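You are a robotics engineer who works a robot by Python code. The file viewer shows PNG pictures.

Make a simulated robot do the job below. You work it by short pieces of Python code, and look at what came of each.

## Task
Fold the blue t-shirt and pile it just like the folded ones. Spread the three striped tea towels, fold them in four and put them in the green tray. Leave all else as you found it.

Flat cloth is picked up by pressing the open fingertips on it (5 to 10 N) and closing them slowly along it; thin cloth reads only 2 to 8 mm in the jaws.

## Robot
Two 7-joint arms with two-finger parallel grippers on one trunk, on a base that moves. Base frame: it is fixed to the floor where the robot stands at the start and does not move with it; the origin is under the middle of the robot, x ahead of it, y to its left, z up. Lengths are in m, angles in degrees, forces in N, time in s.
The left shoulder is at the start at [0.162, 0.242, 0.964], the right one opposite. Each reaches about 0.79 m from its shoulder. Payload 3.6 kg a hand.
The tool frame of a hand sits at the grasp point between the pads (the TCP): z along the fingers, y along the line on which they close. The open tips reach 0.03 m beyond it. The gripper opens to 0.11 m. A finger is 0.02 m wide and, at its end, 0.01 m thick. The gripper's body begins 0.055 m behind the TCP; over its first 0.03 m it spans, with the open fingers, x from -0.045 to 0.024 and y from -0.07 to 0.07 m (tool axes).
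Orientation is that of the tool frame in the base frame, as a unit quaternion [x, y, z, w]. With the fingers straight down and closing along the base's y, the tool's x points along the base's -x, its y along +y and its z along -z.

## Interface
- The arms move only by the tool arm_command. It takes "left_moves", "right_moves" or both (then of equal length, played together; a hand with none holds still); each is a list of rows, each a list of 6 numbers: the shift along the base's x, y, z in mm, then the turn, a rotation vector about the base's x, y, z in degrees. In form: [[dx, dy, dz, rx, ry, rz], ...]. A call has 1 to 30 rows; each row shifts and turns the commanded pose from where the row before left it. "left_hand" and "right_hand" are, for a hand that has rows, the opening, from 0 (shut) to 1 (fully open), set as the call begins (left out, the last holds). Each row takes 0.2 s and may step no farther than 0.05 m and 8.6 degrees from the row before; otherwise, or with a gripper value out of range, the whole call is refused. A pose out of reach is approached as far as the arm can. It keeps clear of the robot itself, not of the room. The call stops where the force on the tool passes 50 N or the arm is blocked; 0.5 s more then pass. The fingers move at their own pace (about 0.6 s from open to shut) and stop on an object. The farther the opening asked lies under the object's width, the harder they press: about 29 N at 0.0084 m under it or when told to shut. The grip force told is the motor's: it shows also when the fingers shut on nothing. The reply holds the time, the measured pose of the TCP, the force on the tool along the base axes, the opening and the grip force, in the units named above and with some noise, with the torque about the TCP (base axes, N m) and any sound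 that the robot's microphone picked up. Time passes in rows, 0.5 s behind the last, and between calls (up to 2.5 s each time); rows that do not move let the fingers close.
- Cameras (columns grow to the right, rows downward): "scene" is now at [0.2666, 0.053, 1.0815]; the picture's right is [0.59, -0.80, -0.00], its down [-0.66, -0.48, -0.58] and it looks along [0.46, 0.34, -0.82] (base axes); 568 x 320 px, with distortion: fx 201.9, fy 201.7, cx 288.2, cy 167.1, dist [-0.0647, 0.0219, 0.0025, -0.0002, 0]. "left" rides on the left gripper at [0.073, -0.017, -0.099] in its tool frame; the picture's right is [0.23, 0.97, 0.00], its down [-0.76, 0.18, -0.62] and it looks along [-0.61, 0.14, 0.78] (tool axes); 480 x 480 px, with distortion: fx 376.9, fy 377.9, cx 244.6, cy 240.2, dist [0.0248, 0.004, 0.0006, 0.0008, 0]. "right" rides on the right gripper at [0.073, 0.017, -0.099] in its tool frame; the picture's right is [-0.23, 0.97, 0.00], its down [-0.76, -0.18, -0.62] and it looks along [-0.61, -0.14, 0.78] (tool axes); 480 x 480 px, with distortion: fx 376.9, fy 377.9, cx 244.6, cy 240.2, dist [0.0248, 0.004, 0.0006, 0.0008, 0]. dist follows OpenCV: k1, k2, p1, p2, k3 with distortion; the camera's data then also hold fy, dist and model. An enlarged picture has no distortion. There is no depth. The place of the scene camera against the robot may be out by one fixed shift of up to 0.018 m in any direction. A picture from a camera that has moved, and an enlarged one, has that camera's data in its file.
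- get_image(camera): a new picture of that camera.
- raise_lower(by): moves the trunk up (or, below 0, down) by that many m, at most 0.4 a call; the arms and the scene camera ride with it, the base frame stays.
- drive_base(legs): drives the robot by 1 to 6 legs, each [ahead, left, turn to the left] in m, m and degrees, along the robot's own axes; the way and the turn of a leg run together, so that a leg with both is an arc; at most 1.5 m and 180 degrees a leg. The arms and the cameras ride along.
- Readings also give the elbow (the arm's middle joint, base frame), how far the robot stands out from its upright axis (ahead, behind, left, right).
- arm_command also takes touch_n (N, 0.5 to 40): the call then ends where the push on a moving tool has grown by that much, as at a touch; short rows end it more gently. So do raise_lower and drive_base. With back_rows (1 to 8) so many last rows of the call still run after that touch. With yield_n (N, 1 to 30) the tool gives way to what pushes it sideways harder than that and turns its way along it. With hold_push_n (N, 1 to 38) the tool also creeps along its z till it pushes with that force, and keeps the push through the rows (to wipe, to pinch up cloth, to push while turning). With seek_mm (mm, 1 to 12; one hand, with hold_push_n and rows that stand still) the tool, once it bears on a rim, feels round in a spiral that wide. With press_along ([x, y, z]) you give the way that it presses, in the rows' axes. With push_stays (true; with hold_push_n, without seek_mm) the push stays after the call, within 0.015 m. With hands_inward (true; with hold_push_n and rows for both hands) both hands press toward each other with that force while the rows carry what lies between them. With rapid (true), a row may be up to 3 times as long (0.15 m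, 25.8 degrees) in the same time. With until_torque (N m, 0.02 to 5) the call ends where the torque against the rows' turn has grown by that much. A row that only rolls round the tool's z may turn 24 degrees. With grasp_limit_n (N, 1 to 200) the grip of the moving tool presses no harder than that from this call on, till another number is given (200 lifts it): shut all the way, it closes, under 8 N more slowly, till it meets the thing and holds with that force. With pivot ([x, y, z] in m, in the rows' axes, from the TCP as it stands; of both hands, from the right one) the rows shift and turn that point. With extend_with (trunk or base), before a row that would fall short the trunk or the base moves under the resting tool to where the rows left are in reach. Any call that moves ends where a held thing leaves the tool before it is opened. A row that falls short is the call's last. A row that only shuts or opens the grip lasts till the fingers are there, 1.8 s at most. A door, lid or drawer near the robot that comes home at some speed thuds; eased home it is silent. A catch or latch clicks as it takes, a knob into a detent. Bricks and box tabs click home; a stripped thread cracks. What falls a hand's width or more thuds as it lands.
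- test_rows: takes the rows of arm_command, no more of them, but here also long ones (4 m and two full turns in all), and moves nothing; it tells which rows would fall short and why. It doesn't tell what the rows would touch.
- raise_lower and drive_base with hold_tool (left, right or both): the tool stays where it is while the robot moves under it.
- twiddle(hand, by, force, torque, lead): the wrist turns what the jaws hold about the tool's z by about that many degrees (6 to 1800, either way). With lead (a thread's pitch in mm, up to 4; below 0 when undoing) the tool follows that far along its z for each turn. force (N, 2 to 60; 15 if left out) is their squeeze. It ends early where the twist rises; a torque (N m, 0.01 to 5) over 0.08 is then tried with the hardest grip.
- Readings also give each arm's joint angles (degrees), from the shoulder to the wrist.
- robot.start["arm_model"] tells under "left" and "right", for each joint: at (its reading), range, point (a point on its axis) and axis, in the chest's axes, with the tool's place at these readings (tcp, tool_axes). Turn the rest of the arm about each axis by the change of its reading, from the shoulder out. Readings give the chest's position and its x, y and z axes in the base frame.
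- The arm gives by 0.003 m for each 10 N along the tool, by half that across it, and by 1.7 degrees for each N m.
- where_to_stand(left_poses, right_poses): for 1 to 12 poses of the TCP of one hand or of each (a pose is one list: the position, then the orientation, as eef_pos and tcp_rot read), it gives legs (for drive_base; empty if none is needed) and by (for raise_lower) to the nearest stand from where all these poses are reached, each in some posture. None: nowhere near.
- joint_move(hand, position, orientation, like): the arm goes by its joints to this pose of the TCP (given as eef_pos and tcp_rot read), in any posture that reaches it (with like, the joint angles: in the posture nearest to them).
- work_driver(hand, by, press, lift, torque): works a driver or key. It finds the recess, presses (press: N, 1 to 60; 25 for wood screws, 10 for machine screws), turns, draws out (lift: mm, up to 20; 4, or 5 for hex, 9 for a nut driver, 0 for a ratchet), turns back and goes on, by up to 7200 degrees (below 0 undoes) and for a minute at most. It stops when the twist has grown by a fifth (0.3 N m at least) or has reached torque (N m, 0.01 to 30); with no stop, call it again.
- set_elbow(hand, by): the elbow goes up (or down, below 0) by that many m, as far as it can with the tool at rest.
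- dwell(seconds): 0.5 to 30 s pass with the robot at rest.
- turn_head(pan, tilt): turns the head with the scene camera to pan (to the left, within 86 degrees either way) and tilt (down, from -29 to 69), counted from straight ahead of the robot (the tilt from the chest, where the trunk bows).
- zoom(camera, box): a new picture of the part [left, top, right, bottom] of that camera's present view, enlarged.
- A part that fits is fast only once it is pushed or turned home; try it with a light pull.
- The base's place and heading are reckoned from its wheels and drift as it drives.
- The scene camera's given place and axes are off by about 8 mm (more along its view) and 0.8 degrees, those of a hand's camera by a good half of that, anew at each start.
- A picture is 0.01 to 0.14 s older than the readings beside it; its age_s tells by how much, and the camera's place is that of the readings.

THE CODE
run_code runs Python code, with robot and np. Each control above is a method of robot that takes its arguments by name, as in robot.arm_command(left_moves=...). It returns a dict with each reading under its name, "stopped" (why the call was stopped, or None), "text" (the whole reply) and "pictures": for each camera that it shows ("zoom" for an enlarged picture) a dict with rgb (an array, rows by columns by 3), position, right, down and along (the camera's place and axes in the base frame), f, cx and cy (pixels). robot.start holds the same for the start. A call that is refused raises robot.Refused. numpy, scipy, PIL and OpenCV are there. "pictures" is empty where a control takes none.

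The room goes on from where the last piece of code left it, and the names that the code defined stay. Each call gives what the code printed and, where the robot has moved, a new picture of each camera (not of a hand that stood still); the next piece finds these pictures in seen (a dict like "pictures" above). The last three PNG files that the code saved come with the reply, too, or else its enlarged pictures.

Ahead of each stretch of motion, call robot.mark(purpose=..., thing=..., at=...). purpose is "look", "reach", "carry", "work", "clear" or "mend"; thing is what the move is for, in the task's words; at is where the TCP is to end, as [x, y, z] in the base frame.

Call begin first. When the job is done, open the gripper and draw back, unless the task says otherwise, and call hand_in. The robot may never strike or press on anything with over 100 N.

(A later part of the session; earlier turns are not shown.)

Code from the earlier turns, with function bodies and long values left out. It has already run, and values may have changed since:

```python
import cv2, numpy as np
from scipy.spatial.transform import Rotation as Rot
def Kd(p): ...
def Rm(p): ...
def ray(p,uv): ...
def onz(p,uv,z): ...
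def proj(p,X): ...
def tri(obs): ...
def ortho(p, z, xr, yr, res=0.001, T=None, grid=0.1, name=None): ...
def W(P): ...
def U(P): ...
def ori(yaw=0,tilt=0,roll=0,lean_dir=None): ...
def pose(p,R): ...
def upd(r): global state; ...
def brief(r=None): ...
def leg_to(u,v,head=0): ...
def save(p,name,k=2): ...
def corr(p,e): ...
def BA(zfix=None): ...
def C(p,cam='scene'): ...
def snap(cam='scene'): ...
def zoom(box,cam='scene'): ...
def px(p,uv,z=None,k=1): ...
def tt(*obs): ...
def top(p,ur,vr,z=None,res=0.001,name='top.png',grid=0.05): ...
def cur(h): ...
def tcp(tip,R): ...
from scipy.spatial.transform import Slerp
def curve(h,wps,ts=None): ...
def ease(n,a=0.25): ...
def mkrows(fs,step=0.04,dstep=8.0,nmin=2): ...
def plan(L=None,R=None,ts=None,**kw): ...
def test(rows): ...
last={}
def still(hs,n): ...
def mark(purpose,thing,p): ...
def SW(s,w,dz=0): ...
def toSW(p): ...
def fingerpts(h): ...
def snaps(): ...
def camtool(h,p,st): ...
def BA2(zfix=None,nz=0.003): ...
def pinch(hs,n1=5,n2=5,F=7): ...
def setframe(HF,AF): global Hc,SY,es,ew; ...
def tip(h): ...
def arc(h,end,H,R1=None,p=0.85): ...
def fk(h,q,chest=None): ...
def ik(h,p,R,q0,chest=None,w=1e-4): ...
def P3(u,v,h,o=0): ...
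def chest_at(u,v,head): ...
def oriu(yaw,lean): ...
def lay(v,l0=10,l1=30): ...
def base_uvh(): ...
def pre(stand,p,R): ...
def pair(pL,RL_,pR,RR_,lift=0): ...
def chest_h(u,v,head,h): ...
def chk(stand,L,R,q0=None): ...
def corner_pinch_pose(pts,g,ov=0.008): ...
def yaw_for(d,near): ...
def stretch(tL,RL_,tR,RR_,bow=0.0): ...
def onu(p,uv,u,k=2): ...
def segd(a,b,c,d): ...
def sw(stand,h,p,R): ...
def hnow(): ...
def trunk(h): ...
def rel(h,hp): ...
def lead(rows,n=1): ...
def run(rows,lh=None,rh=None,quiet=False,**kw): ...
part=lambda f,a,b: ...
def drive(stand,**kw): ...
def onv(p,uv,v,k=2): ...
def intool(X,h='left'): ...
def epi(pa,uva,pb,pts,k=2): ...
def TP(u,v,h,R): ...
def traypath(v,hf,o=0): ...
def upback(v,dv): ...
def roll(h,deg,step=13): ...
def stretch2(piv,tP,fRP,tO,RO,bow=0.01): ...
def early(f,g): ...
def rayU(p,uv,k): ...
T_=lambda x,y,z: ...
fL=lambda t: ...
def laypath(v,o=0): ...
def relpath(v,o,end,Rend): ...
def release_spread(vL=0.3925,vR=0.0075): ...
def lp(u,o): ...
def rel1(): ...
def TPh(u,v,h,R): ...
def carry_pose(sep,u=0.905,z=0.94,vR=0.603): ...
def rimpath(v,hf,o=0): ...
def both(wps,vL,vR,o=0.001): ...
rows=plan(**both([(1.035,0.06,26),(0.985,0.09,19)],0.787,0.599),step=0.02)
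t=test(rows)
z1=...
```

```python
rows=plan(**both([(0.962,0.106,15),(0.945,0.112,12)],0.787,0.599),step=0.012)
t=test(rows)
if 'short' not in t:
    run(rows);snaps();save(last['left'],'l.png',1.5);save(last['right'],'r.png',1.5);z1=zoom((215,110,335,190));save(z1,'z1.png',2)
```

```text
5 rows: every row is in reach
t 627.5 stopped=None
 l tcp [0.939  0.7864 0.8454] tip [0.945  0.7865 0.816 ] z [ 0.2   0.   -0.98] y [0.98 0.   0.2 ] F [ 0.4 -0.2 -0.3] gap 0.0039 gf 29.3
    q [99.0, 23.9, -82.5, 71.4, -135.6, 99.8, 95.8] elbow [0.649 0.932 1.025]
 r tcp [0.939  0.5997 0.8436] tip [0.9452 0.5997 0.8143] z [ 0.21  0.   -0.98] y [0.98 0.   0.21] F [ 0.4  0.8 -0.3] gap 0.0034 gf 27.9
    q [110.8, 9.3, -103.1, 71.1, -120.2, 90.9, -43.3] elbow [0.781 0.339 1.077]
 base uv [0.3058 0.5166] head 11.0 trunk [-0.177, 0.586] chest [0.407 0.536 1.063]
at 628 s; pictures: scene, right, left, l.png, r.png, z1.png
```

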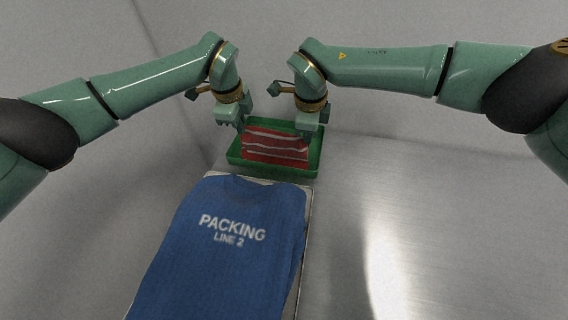

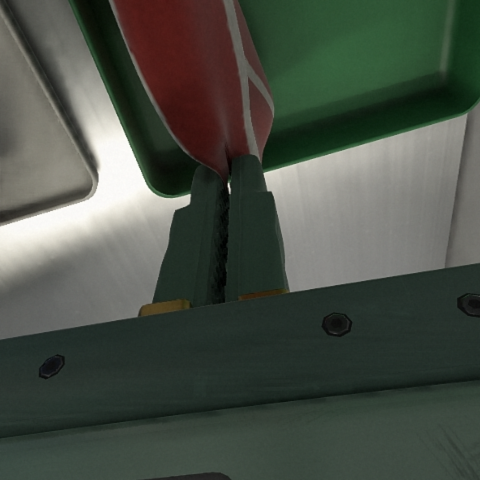

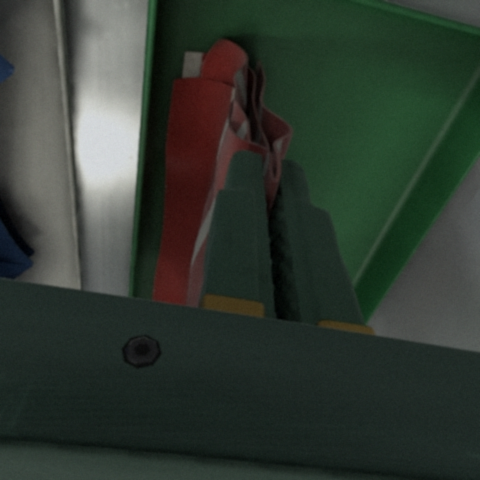

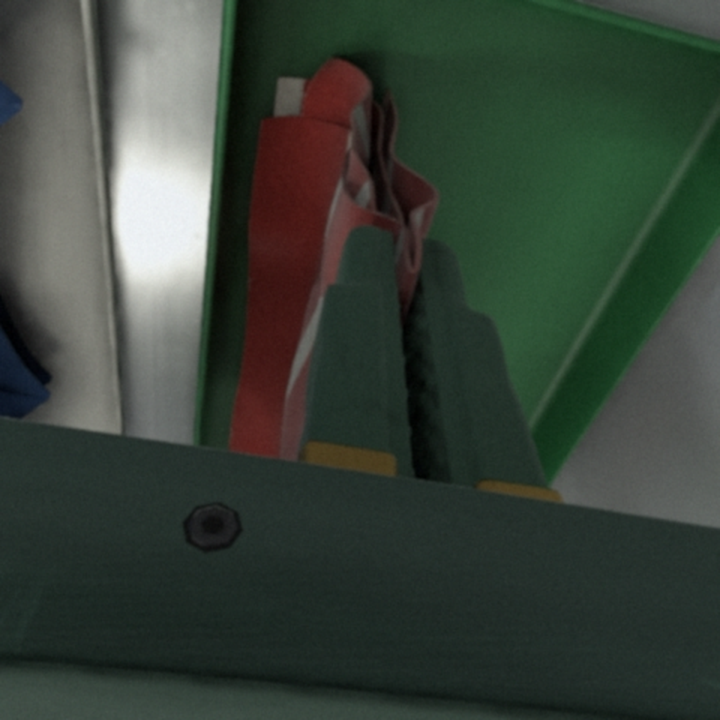

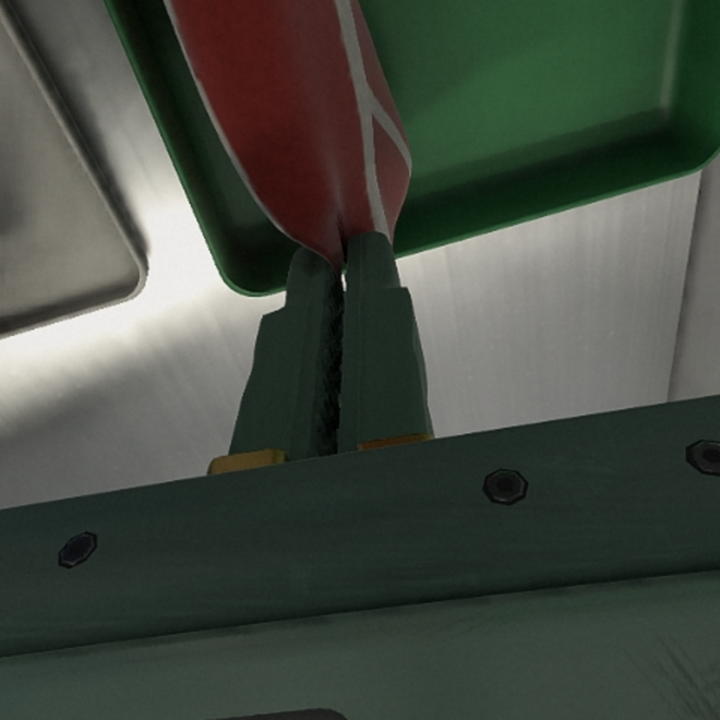

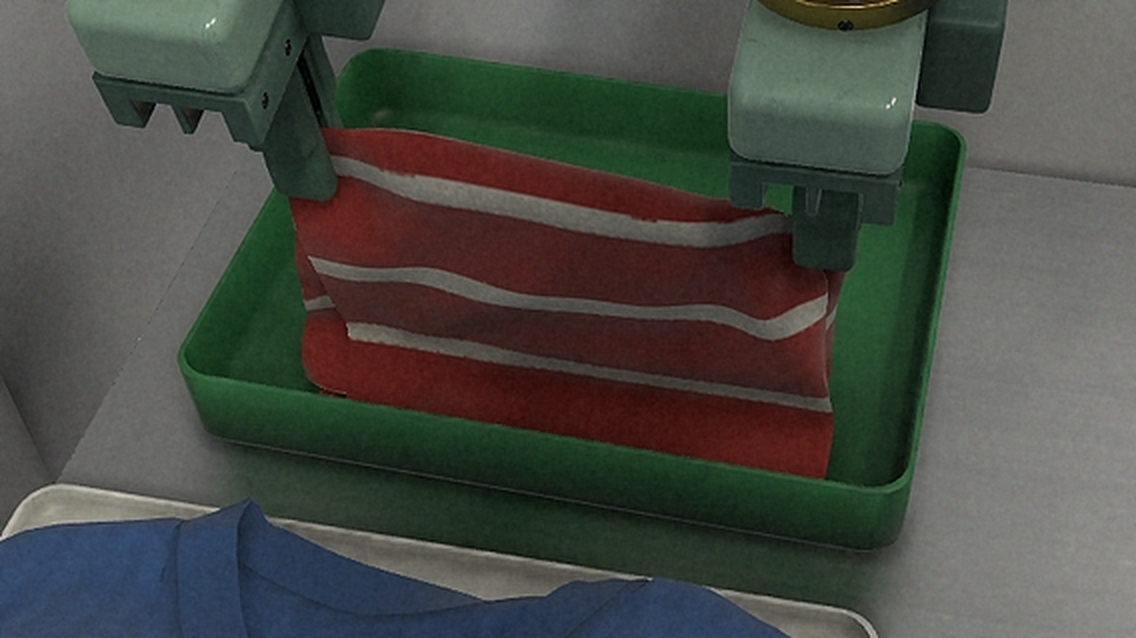

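```python
rows=plan(**both([(0.958,0.094,14),(0.987,0.062,20),(1.014,0.037,25)],0.787,0.599),step=0.015)
t=test(rows)
if 'short' not in t:
    run(rows);snaps();save(last['left'],'l.png',1.5);save(last['right'],'r.png',1.5);z1=zoom((215,110,335,190));save(z1,'z1.png',2)
```

```text
9 rows: every row is in reach
t 630.1 stopped=None
 l tcp [1.0014 0.7872 0.7674] tip [1.0141 0.7872 0.7402] z [ 0.43 -0.   -0.91] y [ 0.91 -0.    0.43] F [ 0.5 -0.   0.2] gap 0.0039 gf 29.0
    q [88.1, 17.4, -77.8, 57.6, -142.1, 75.6, 100.0] elbow [0.653 0.897 0.968]
 r tcp [1.0007 0.5988 0.7669] tip [1.0134 0.5987 0.7397] z [ 0.42 -0.   -0.91] y [0.91 0.   0.42] F [ 0.4  1.  -0.3] gap 0.0034 gf 26.9
    q [101.4, 5.0, -106.9, 58.9, -131.6, 75.3, -36.7] elbow [0.776 0.362 1.023]
 base uv [0.3058 0.5166] head 11.0 trunk [-0.177, 0.586] chest [0.407 0.536 1.063]
at 630 s; pictures: scene, right, left, l.png, r.png, z1.png
```

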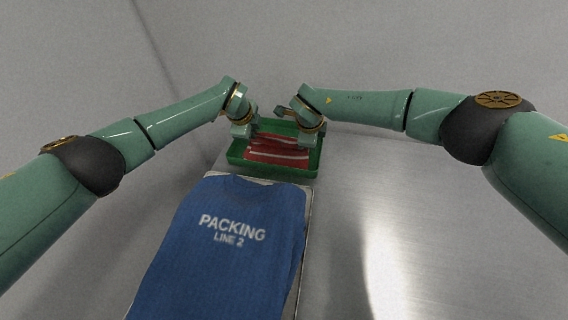

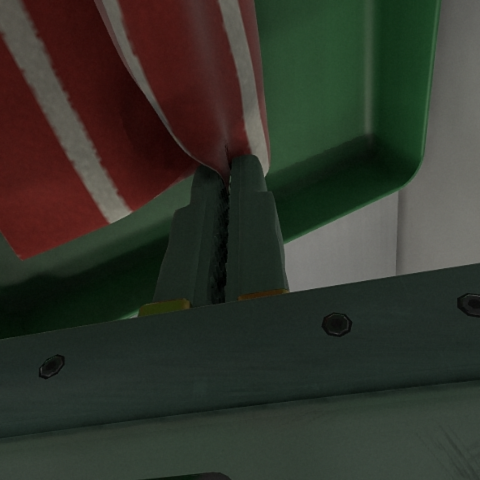

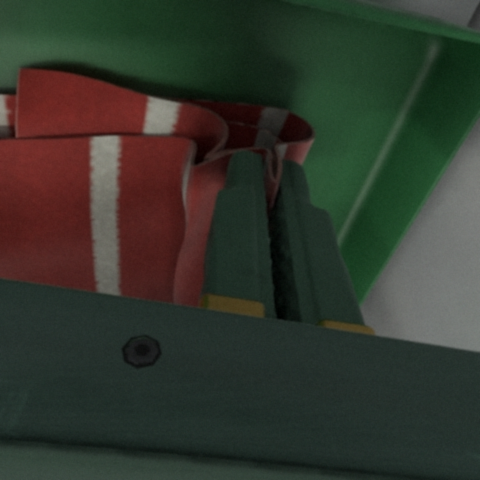

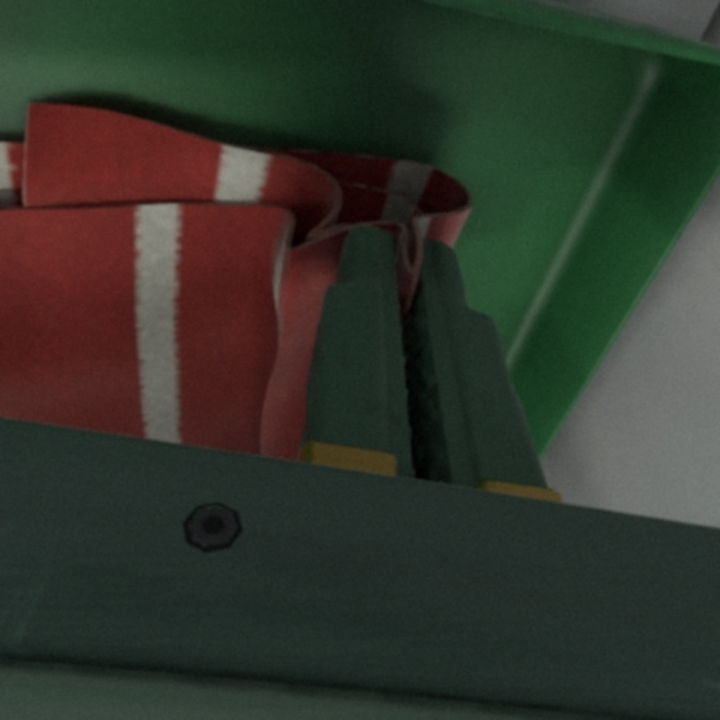

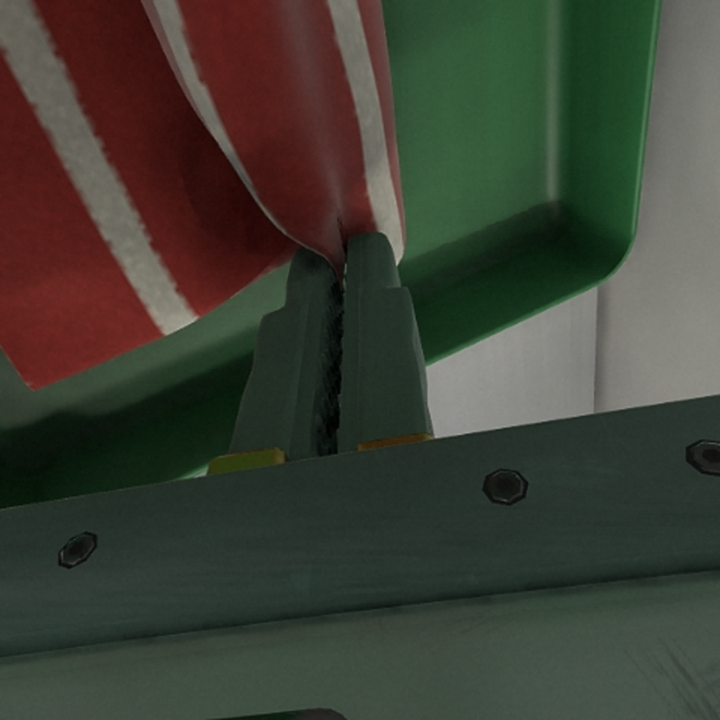

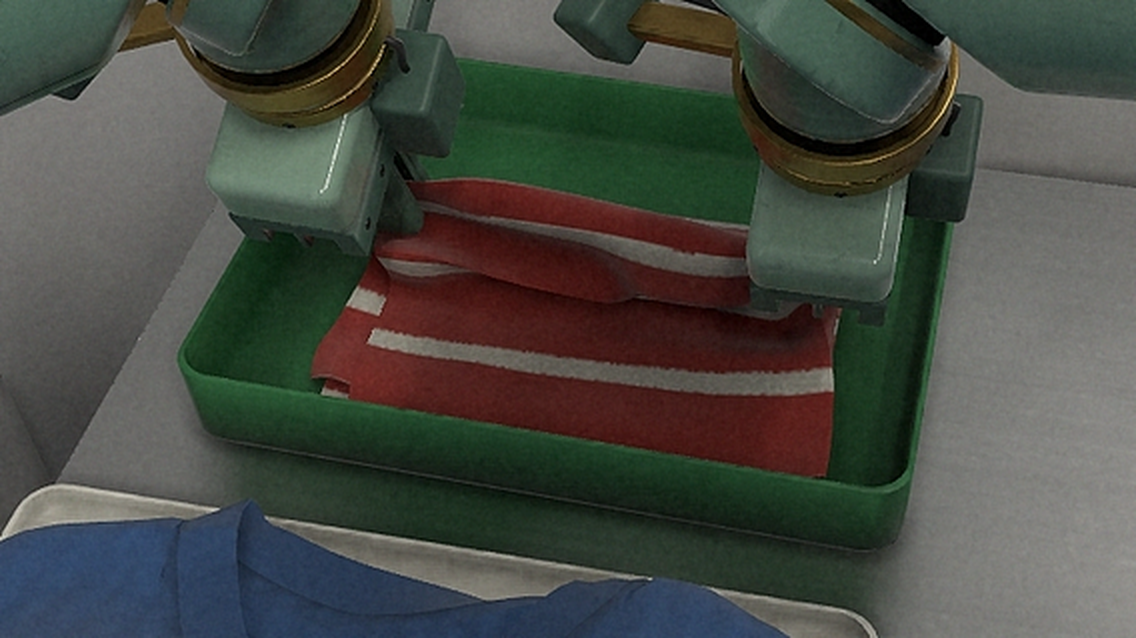

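```python
rows=plan(**both([(1.033,0.026,28)],0.787,0.599),step=0.012)
run(rows,quiet=True)
rows=lead(plan(**both([(1.052,0.024,30),(1.07,0.03,31),(1.07,0.07,31),(1.02,0.15,28)],0.787,0.599),ts=[0.22,0.42,0.62,1.0],step=0.03),2)
t=test(rows)
if 'short' not in t:
    mark('clear','red tea towel',TP(1.02,0.787,0.15,oriu(-90,28))[0])
    run(rows,lh=0.22,rh=0.22);snaps();save(last['left'],'l.png',1.5);save(last['right'],'r.png',1.5);z1=zoom((215,110,335,190));save(z1,'z1.png',2)
```

```text
13 rows: every row is in reach
t 634.9 stopped=None
 l tcp [1.0052 0.7872 0.8804] tip [1.0194 0.7872 0.854 ] z [ 0.47  0.   -0.88] y [ 0.88 -0.    0.47] F [0.5 0.2 0.1] gap 0.0239 gf 0.1
    q [98.6, 20.9, -77.6, 65.6, -140.9, 85.6, 99.3] elbow [0.657 0.917 1.025]
 r tcp [1.0055 0.5983 0.8784] tip [1.0198 0.5984 0.852 ] z [ 0.47  0.   -0.88] y [0.88 0.01 0.47] F [ 0.1  0.9 -0.1] gap 0.0242 gf 0.0
    q [112.6, 8.2, -103.8, 66.6, -131.2, 84.7, -40.4] elbow [0.78  0.345 1.086]
 base uv [0.3058 0.5166] head 11.0 trunk [-0.177, 0.586] chest [0.406 0.536 1.063]
at 635 s; pictures: scene, right, left, l.png, r.png, z1.png
```

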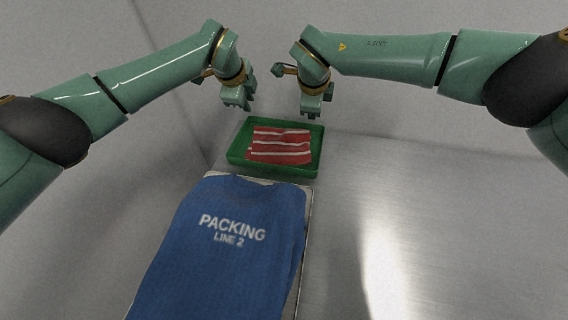

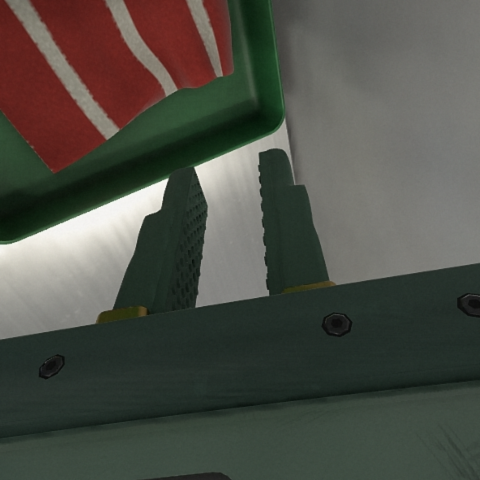

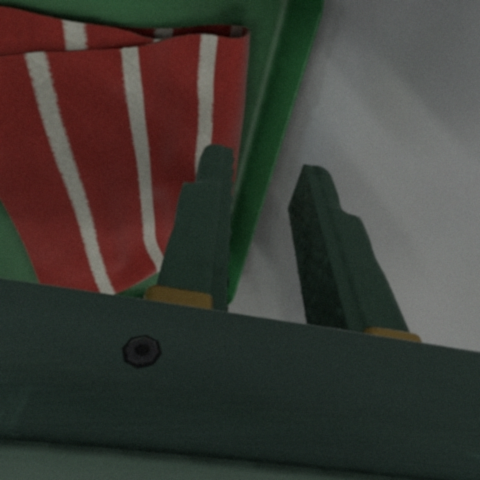

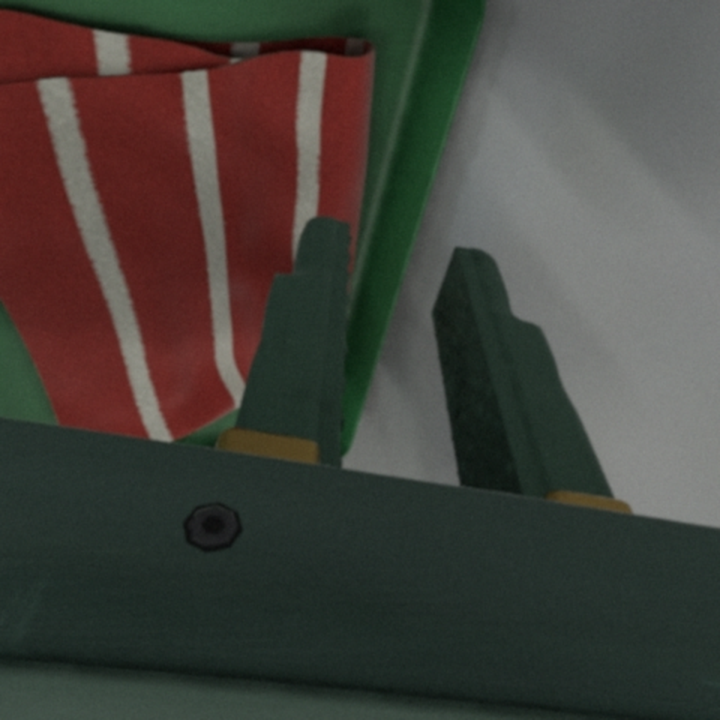

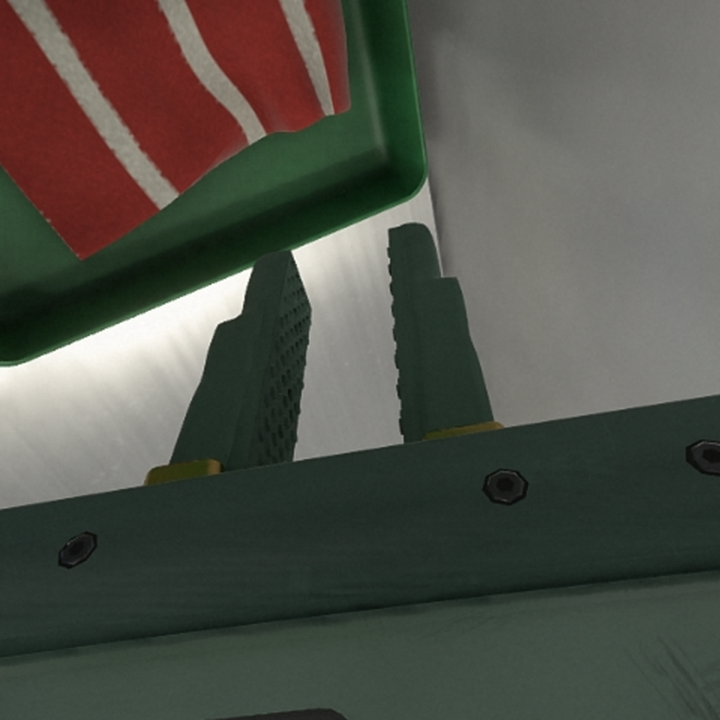

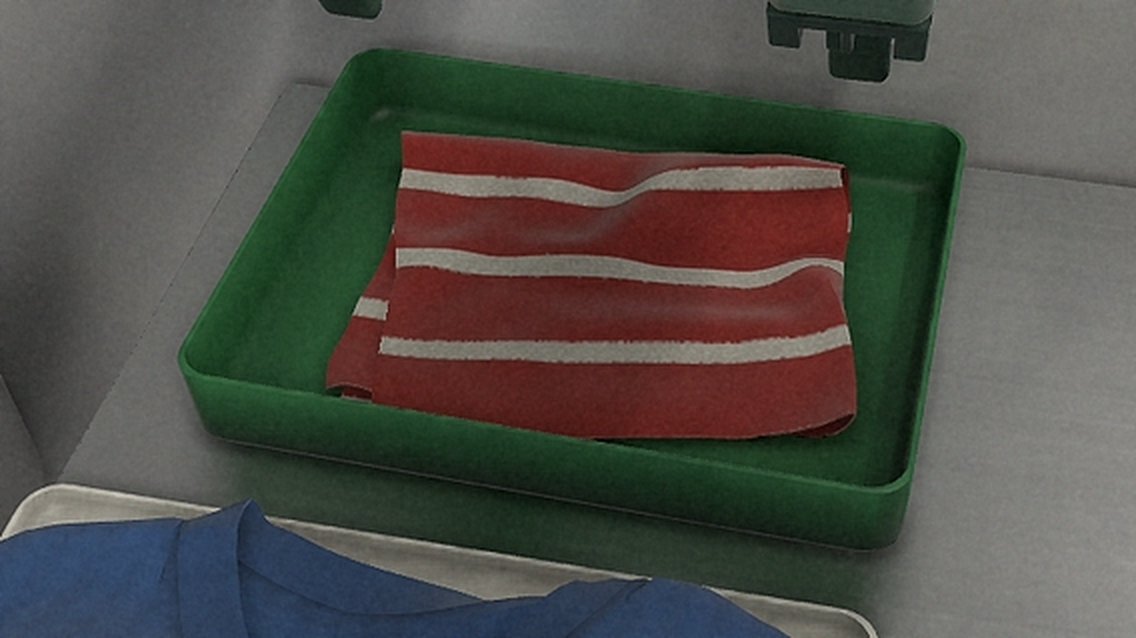

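```python
print('ply4 s5',px(last['left'],(245,46),0.707,1.5).round(3),'s4',px(last['left'],(355,42),0.708,1.5).round(3))
print('ply1 s1',tt((z1,(381,345),2),(last['left'],(53,79),1.5)))
print('ply1 s3',tt((z1,(401,177),2),(last['left'],(313,52),1.5)))
print('apex',tt((z1,(402,131),2),(last['left'],(373,48),1.5)))
print('ply2 s1',tt((z1,(357,307),2),(last['left'],(110,33),1.5)))
print('right near',tt((z1,(855,415),2),(last['right'],(80,259),1.5)))
print('right s3',tt((z1,(841,177),2),(last['right'],(329,115),1.5)))
print('right s2',tt((z1,(843,270),2),(last['right'],(257,139),1.5)))
top(z1,(0.88,1.14),(0.54,0.86),z=0.715,res=0.0004)
```

```text
ply4 s5 [1.031 0.801 0.707] s4 [1.079 0.809 0.708]
ply1 s1 (array([0.9629, 0.7804, 0.7084]), array([0.002, 0.002]))
ply1 s3 (array([1.0597, 0.802 , 0.7136]), array([0.0028, 0.0028]))
apex (array([1.0838, 0.8082, 0.7197]), array([0.0027, 0.0027]))
ply2 s1 (array([0.9825, 0.7975, 0.7081]), array([0.002, 0.002]))
right near (array([0.9512, 0.5823, 0.7219]), array([0.0011, 0.0011]))
right s3 (array([1.0695, 0.6046, 0.7391]), array([0.0013, 0.0013]))
right s2 (array([1.0434, 0.5982, 0.7102]), array([0.0014, 0.0014]))
at 635 s; pictures: top.png
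```

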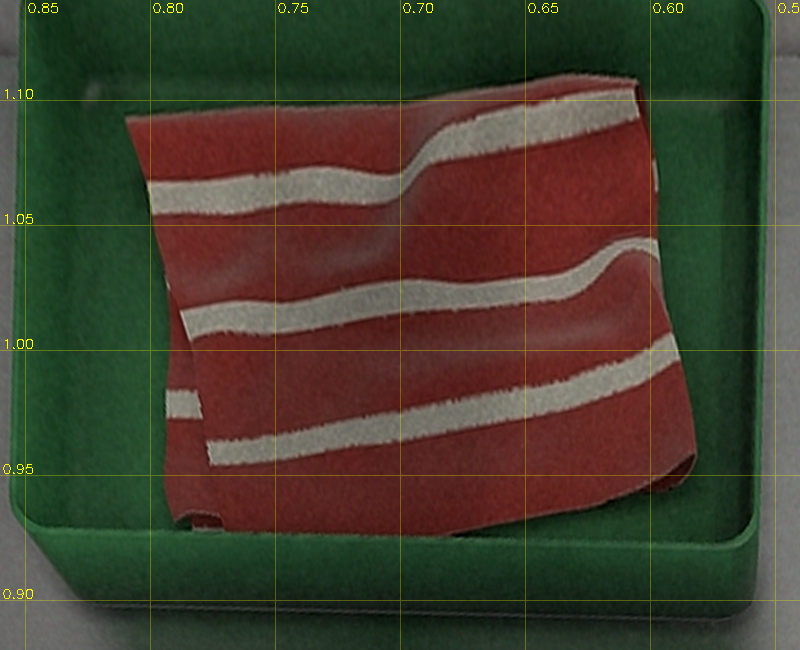

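```python
RLp=ori(-82)
pL=tcp((0.955,0.766,0.735),RLp)
RRa=ori(-100,-20)
pR=np.array([0.86,0.40,0.95])
rows=plan(L=[(tcp((0.965,0.77,0.80),oriu(-84,8)),oriu(-84,8)),(pL,RLp)],R=[(pR,RRa)],step=0.035)
t=test(rows)
if 'short' not in t:
    mark('mend','red tea towel',tcp((0.955,0.766,0.712),RLp))
    run(rows,lh=0.046/0.11,rh=0.4);snaps();save(last['left'],'l.png',1.5);z1=zoom((215,110,335,190));save(z1,'z1.png',2)
```

```text
9 rows: every row is in reach
t 637.2 stopped=None
 l tcp [0.9553 0.7661 0.7649] tip [0.9552 0.7659 0.7349] z [-0.   -0.01 -1.  ] y [ 0.99  0.14 -0.01] F [ 0.2  0.6 -0.4] gap 0.0460 gf 0.1
    q [94.2, 6.6, -84.5, 38.3, -131.1, 100.1, 88.0] elbow [0.679 0.843 0.995]
 r tcp [0.8603 0.4002 0.9509] tip [0.8621 0.4102 0.9227] z [ 0.06  0.33 -0.94] y [ 0.98 -0.18  0.  ] F [ 0.3  0.7 -0.1] gap 0.0442 gf 0.0
    q [116.2, 58.4, -88.9, 111.6, -104.2, 93.0, -43.2] elbow [0.699 0.091 1.091]
 base uv [0.3058 0.5166] head 11.0 trunk [-0.177, 0.586] chest [0.407 0.536 1.063]
at 637 s; pictures: scene, right, left, l.png, z1.png
```

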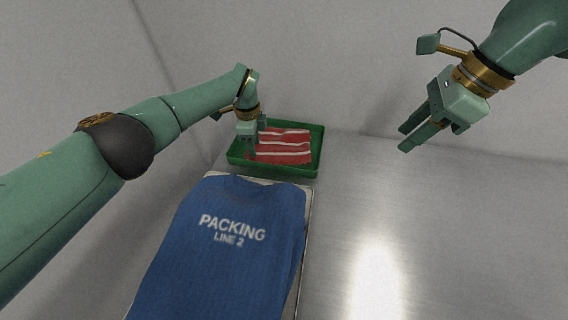

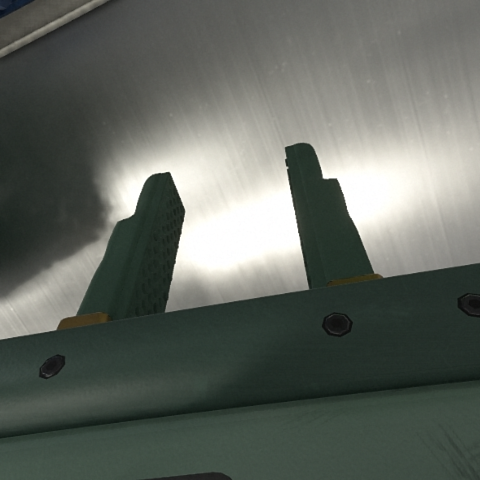

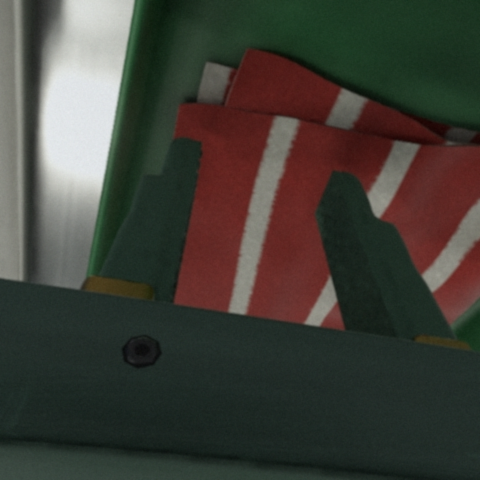

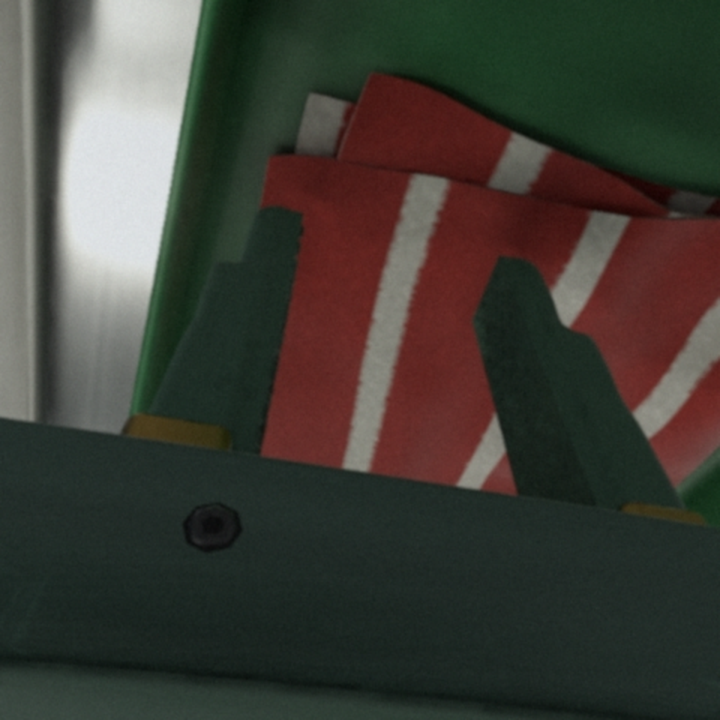

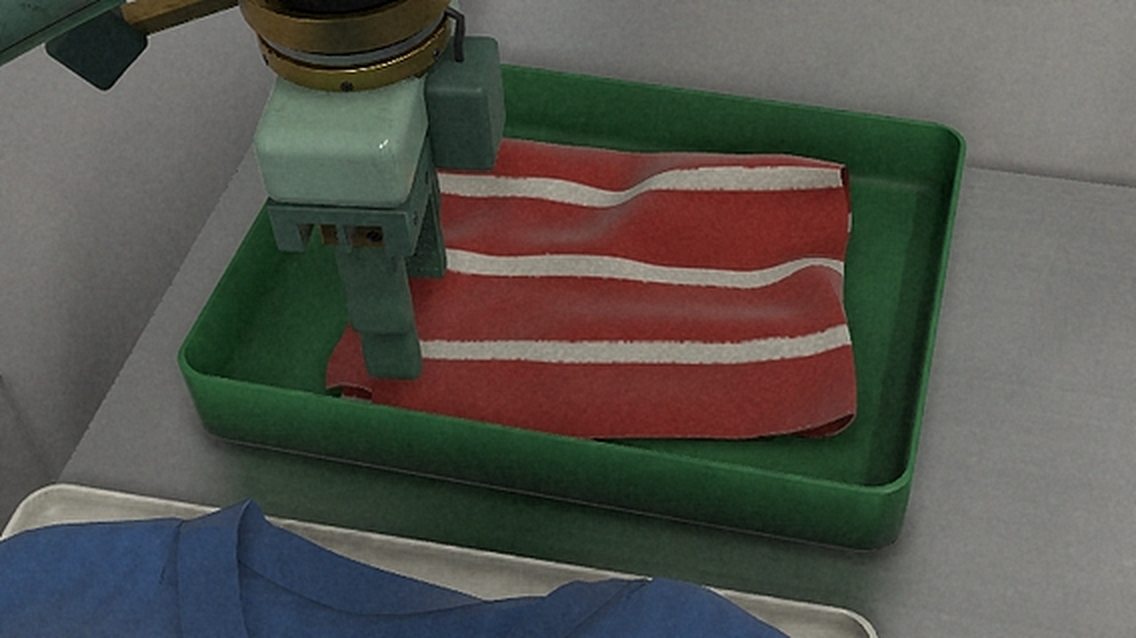

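```python
z2=zoom((150,10,430,200),'left');save(z2,'z2.png',2)
z3=zoom((240,150,270,175));save(z3,'z3.png',2)
L_=last['left']
print('ply2 corner',tt((z1,(327,389),2),(L_,(372,73),1.5)))
print('ply3 corner',px(L_,(310,93),0.709,1.5).round(4),px(L_,(310,93),0.707,1.5).round(4),px(L_,(352,103),0.708,1.5).round(4))
print('ply1 corner',px(L_,(272,155),0.711,1.5).round(4),px(L_,(430,176),0.712,1.5).round(4),px(L_,(608,212),0.712,1.5).round(4))
print('ply2 edge',[px(L_,uv,0.71,1.5).round(4) for uv in[(440,93),(533,141),(600,175),(665,208)]])
print('ply4',px(L_,(692,195),0.707,1.5).round(4))
```

```text
ply2 corner (array([0.9381, 0.7964, 0.7045]), array([0.0024, 0.0024]))
ply3 corner [0.9238 0.7898 0.709 ] [0.9238 0.7893 0.707 ] [0.934 0.791 0.708]
ply1 corner [0.9191 0.7731 0.711 ] [0.9584 0.7827 0.712 ] [1.0067 0.7906 0.712 ]
ply2 edge [array([0.9528, 0.801 , 0.71  ]), array([0.9793, 0.7992, 0.71  ]), array([0.9999, 0.7978, 0.71  ]), array([1.0213, 0.7964, 0.71  ])]
ply4 [1.0276 0.8012 0.707 ]
at 637 s; pictures: z2.png, z3.png
```

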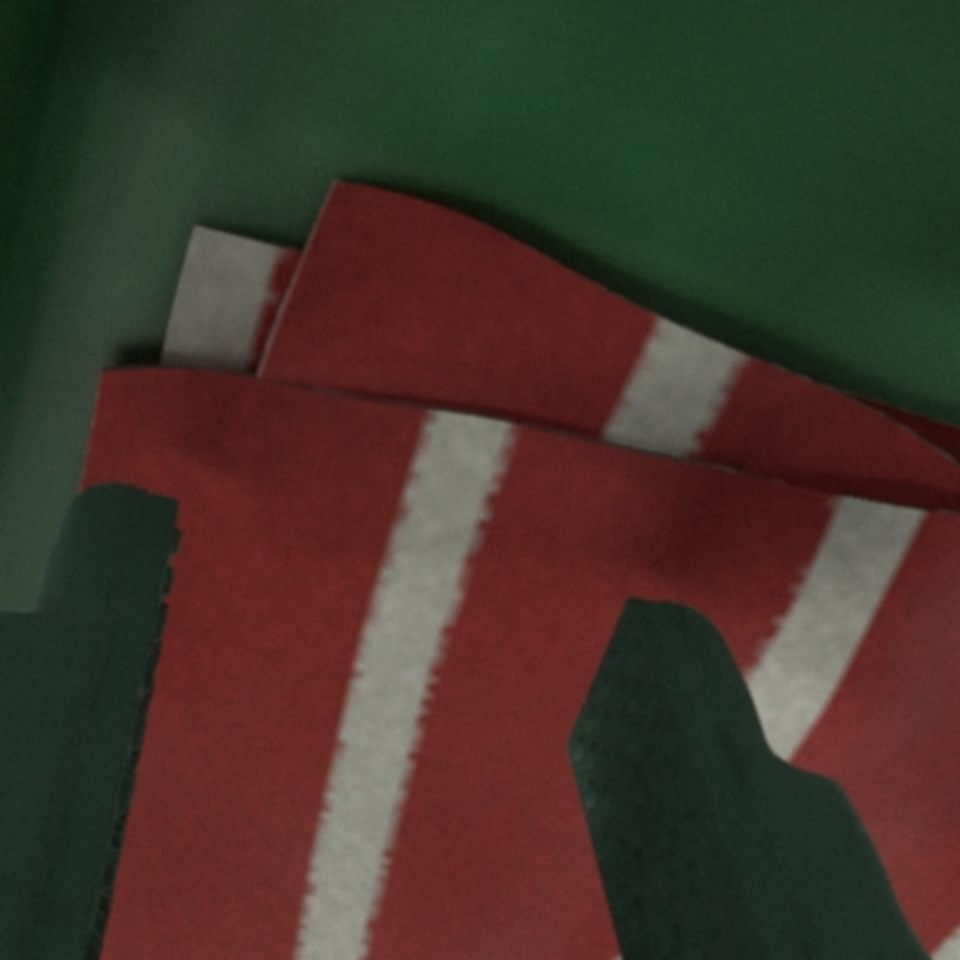

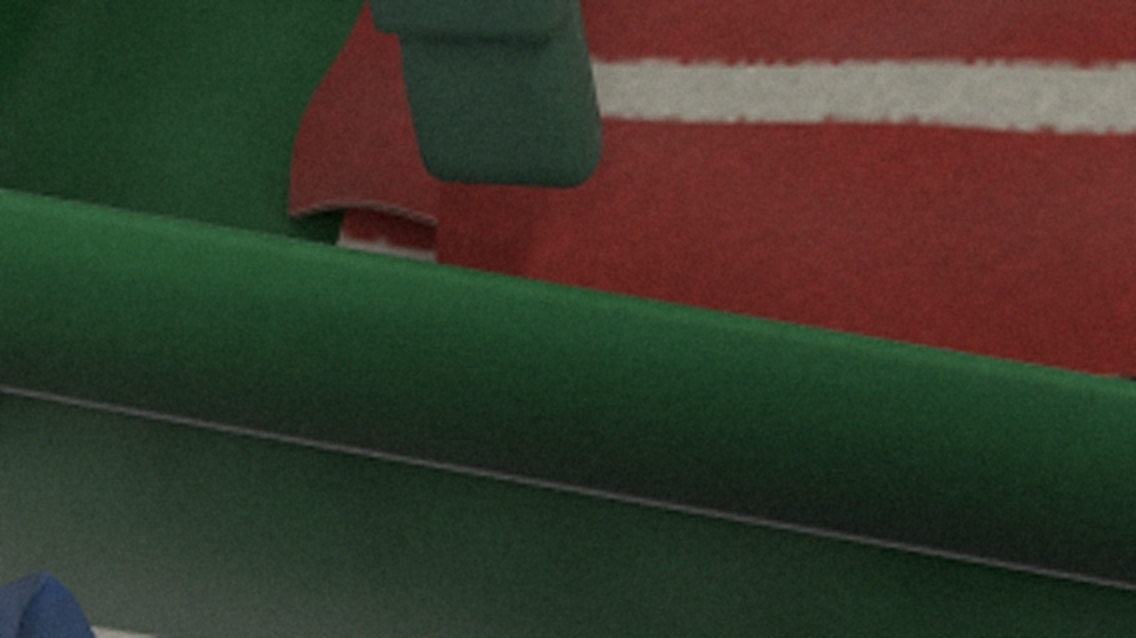

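```python
RLp=oriu(-92,3.5)
rows=plan(L=[(tcp((0.964,0.795,0.728),RLp),RLp),(tcp((0.966,0.8015,0.714),RLp),RLp)],step=0.015)
t=test(rows)
if 'short' not in t:
    run(rows,quiet=True)
    pinch(['left'],4,4,6)
    z2=zoom((130,20,430,260),'left');save(z2,'z2.png',1.6)
```

```text
4 rows: every row is in reach
push [([-0.2, 0.1, 5.3], 0.739)]
t 641.5 stopped=None
 l tcp [0.9649 0.8011 0.738 ] tip [0.9669 0.8011 0.7081] z [ 0.07 -0.   -1.  ] y [ 1.   -0.04  0.07] F [0.7 0.5 6. ] gap 0.0021 gf 28.6
    q [91.4, 9.1, -83.8, 36.3, -129.9, 91.6, 77.3] elbow [0.673 0.854 0.981]
 r tcp [0.86   0.4002 0.9509] tip [0.8617 0.4101 0.9226] z [ 0.06  0.33 -0.94] y [ 0.98 -0.18 -0.  ] F [ 0.4  0.6 -0.1] gap 0.0442 gf 0.1
    q [116.2, 58.3, -89.0, 111.4, -104.2, 93.1, -43.3] elbow [0.7   0.092 1.091]
 base uv [0.3058 0.5166] head 11.0 trunk [-0.177, 0.586] chest [0.406 0.536 1.064]
at 642 s; pictures: scene, left, z2.png
```

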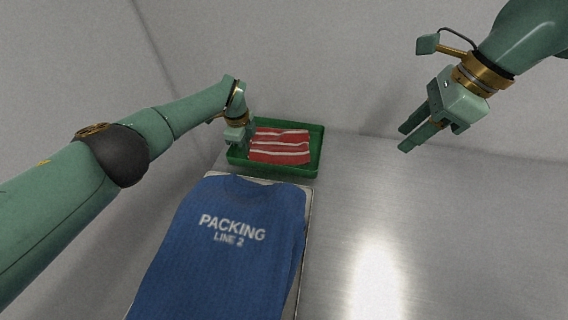

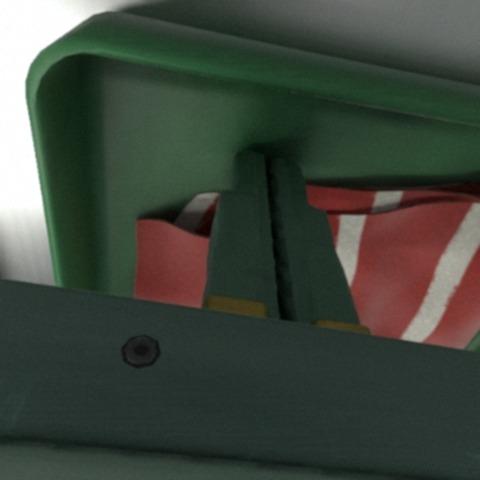

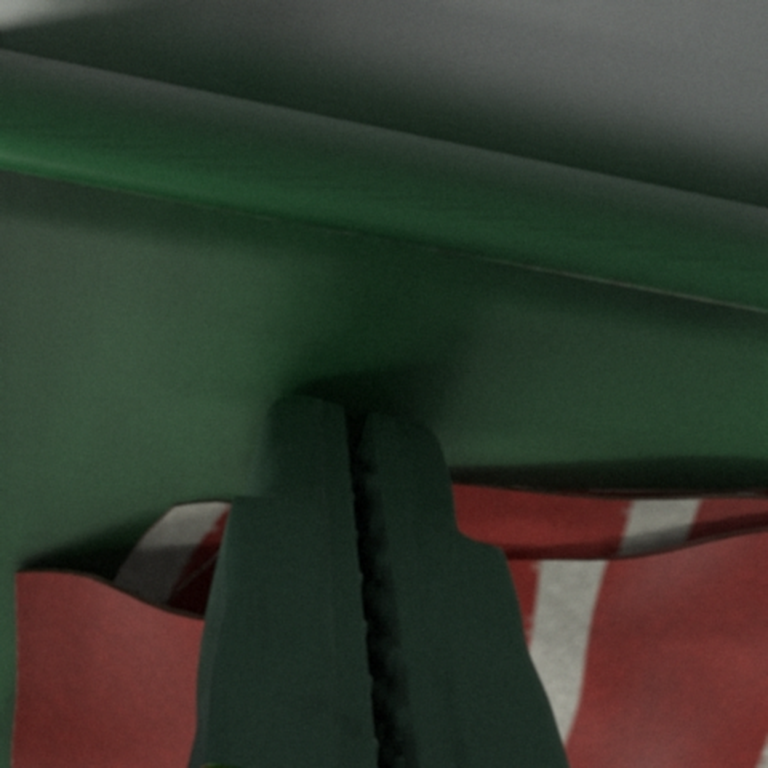

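```python
Rk=oriu(-92,10)
run(plan(L=[(tcp((0.966,0.80,0.785),Rk),Rk)],step=0.02))
z2=zoom((100,0,430,330),'left');save(z2,'z2.png',1.6);z1=zoom((215,110,335,190));save(z1,'z1.png',2)
```

```text
t 642.9 stopped=None
 l tcp [0.9603 0.8008 0.8125] tip [0.9653 0.8009 0.7829] z [ 0.17  0.   -0.99] y [ 0.99 -0.04  0.17] F [ 0.3  0.  -0.3] gap 0.0021 gf 29.0
    q [97.2, 19.4, -83.7, 58.4, -132.5, 95.6, 87.2] elbow [0.66  0.908 1.014]
 r tcp [0.86   0.4    0.9505] tip [0.8618 0.4099 0.9222] z [ 0.06  0.33 -0.94] y [ 0.98 -0.18 -0.  ] F [0.5 0.6 0. ] gap 0.0442 gf 0.1
    q [116.2, 58.4, -89.0, 111.6, -104.2, 93.0, -43.2] elbow [0.699 0.091 1.091]
 base uv [0.3058 0.5166] head 11.0 trunk [-0.177, 0.586] chest [0.406 0.536 1.063]
at 643 s; pictures: scene, left, z2.png, z1.png
```

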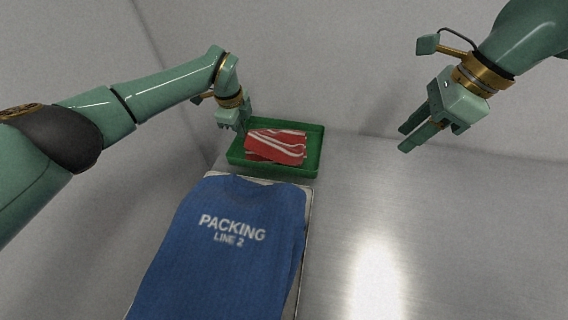

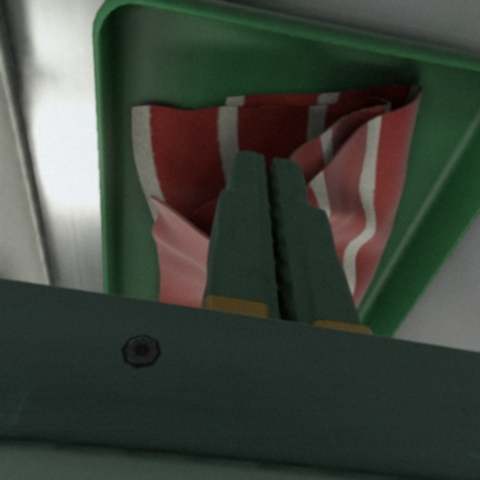

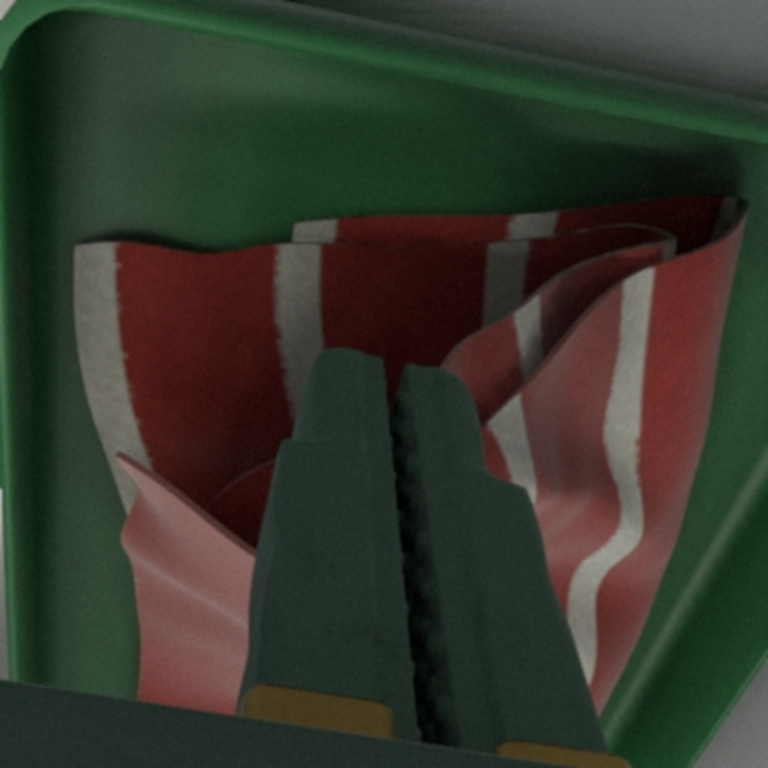

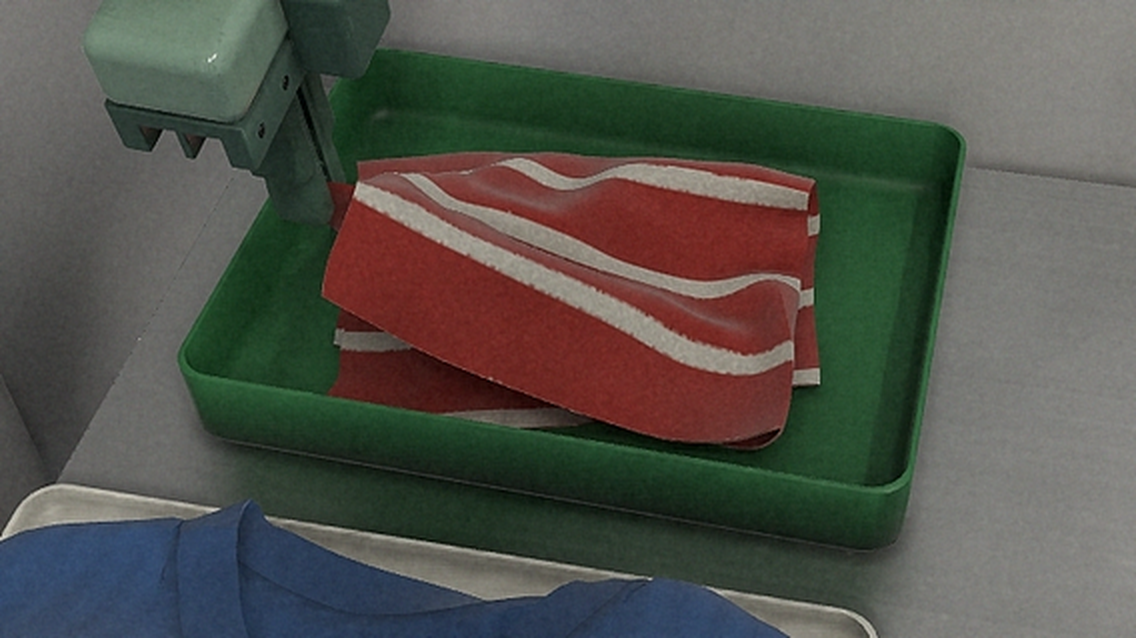

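```python
ST2=(0.19,0.185,0)
RH=ori(-170,-68)
a,Ra=pre(ST2,(0.77,0.27,1.30),RH);print(a)
RRa=ori(-115,-78)
b,Rb=pre(ST2,(0.66,-0.03,0.95),RRa);print(b)
sl=Slerp([0,1],Rot.concatenate([cur('left')[1],Ra]))
L=[(tcp((0.97,0.75,0.95),sl(0.3)),sl(0.3)),(tcp((0.955,0.72,1.17),sl(0.72)),sl(0.72)),(tcp((0.93,0.71,1.28),sl(0.93)),sl(0.93)),(tcp(a,Ra),Ra)]
rows=plan(L=L,R=[(b,Rb)],step=0.04)
t=test(rows)
if 'short' not in t:
    mark('mend','red tea towel',tcp(a,Ra))
    run(rows);snaps();save(last['scene'],'s.png',2)
```

```text
[0.8589 0.7107 1.3   ]
[0.8082 0.3952 0.95  ]
20 rows: every row is in reach
t 647.7 stopped=None
 l tcp [0.8335 0.7005 1.311 ] tip [0.8595 0.7102 1.2996] z [ 0.87  0.32 -0.38] y [ 0.35 -0.94  0.01] F [ 0.7  0.2 -0.3] gap 0.0021 gf 29.1
    q [161.7, 19.4, -95.1, 92.7, -139.6, 109.8, 43.6] elbow [0.536 0.885 1.307]
 r tcp [0.8083 0.3958 0.9507] tip [0.8153 0.4243 0.9445] z [ 0.23  0.95 -0.21] y [ 0.97 -0.24  0.  ] F [0.5 0.5 0.2] gap 0.0442 gf 0.0
    q [78.0, 87.0, -75.3, 128.7, -24.4, 26.2, -93.1] elbow [0.571 0.006 1.044]
 base uv [0.3058 0.5166] head 11.0 trunk [-0.177, 0.586] chest [0.406 0.536 1.063]
at 648 s; pictures: scene, right, left, s.png
```

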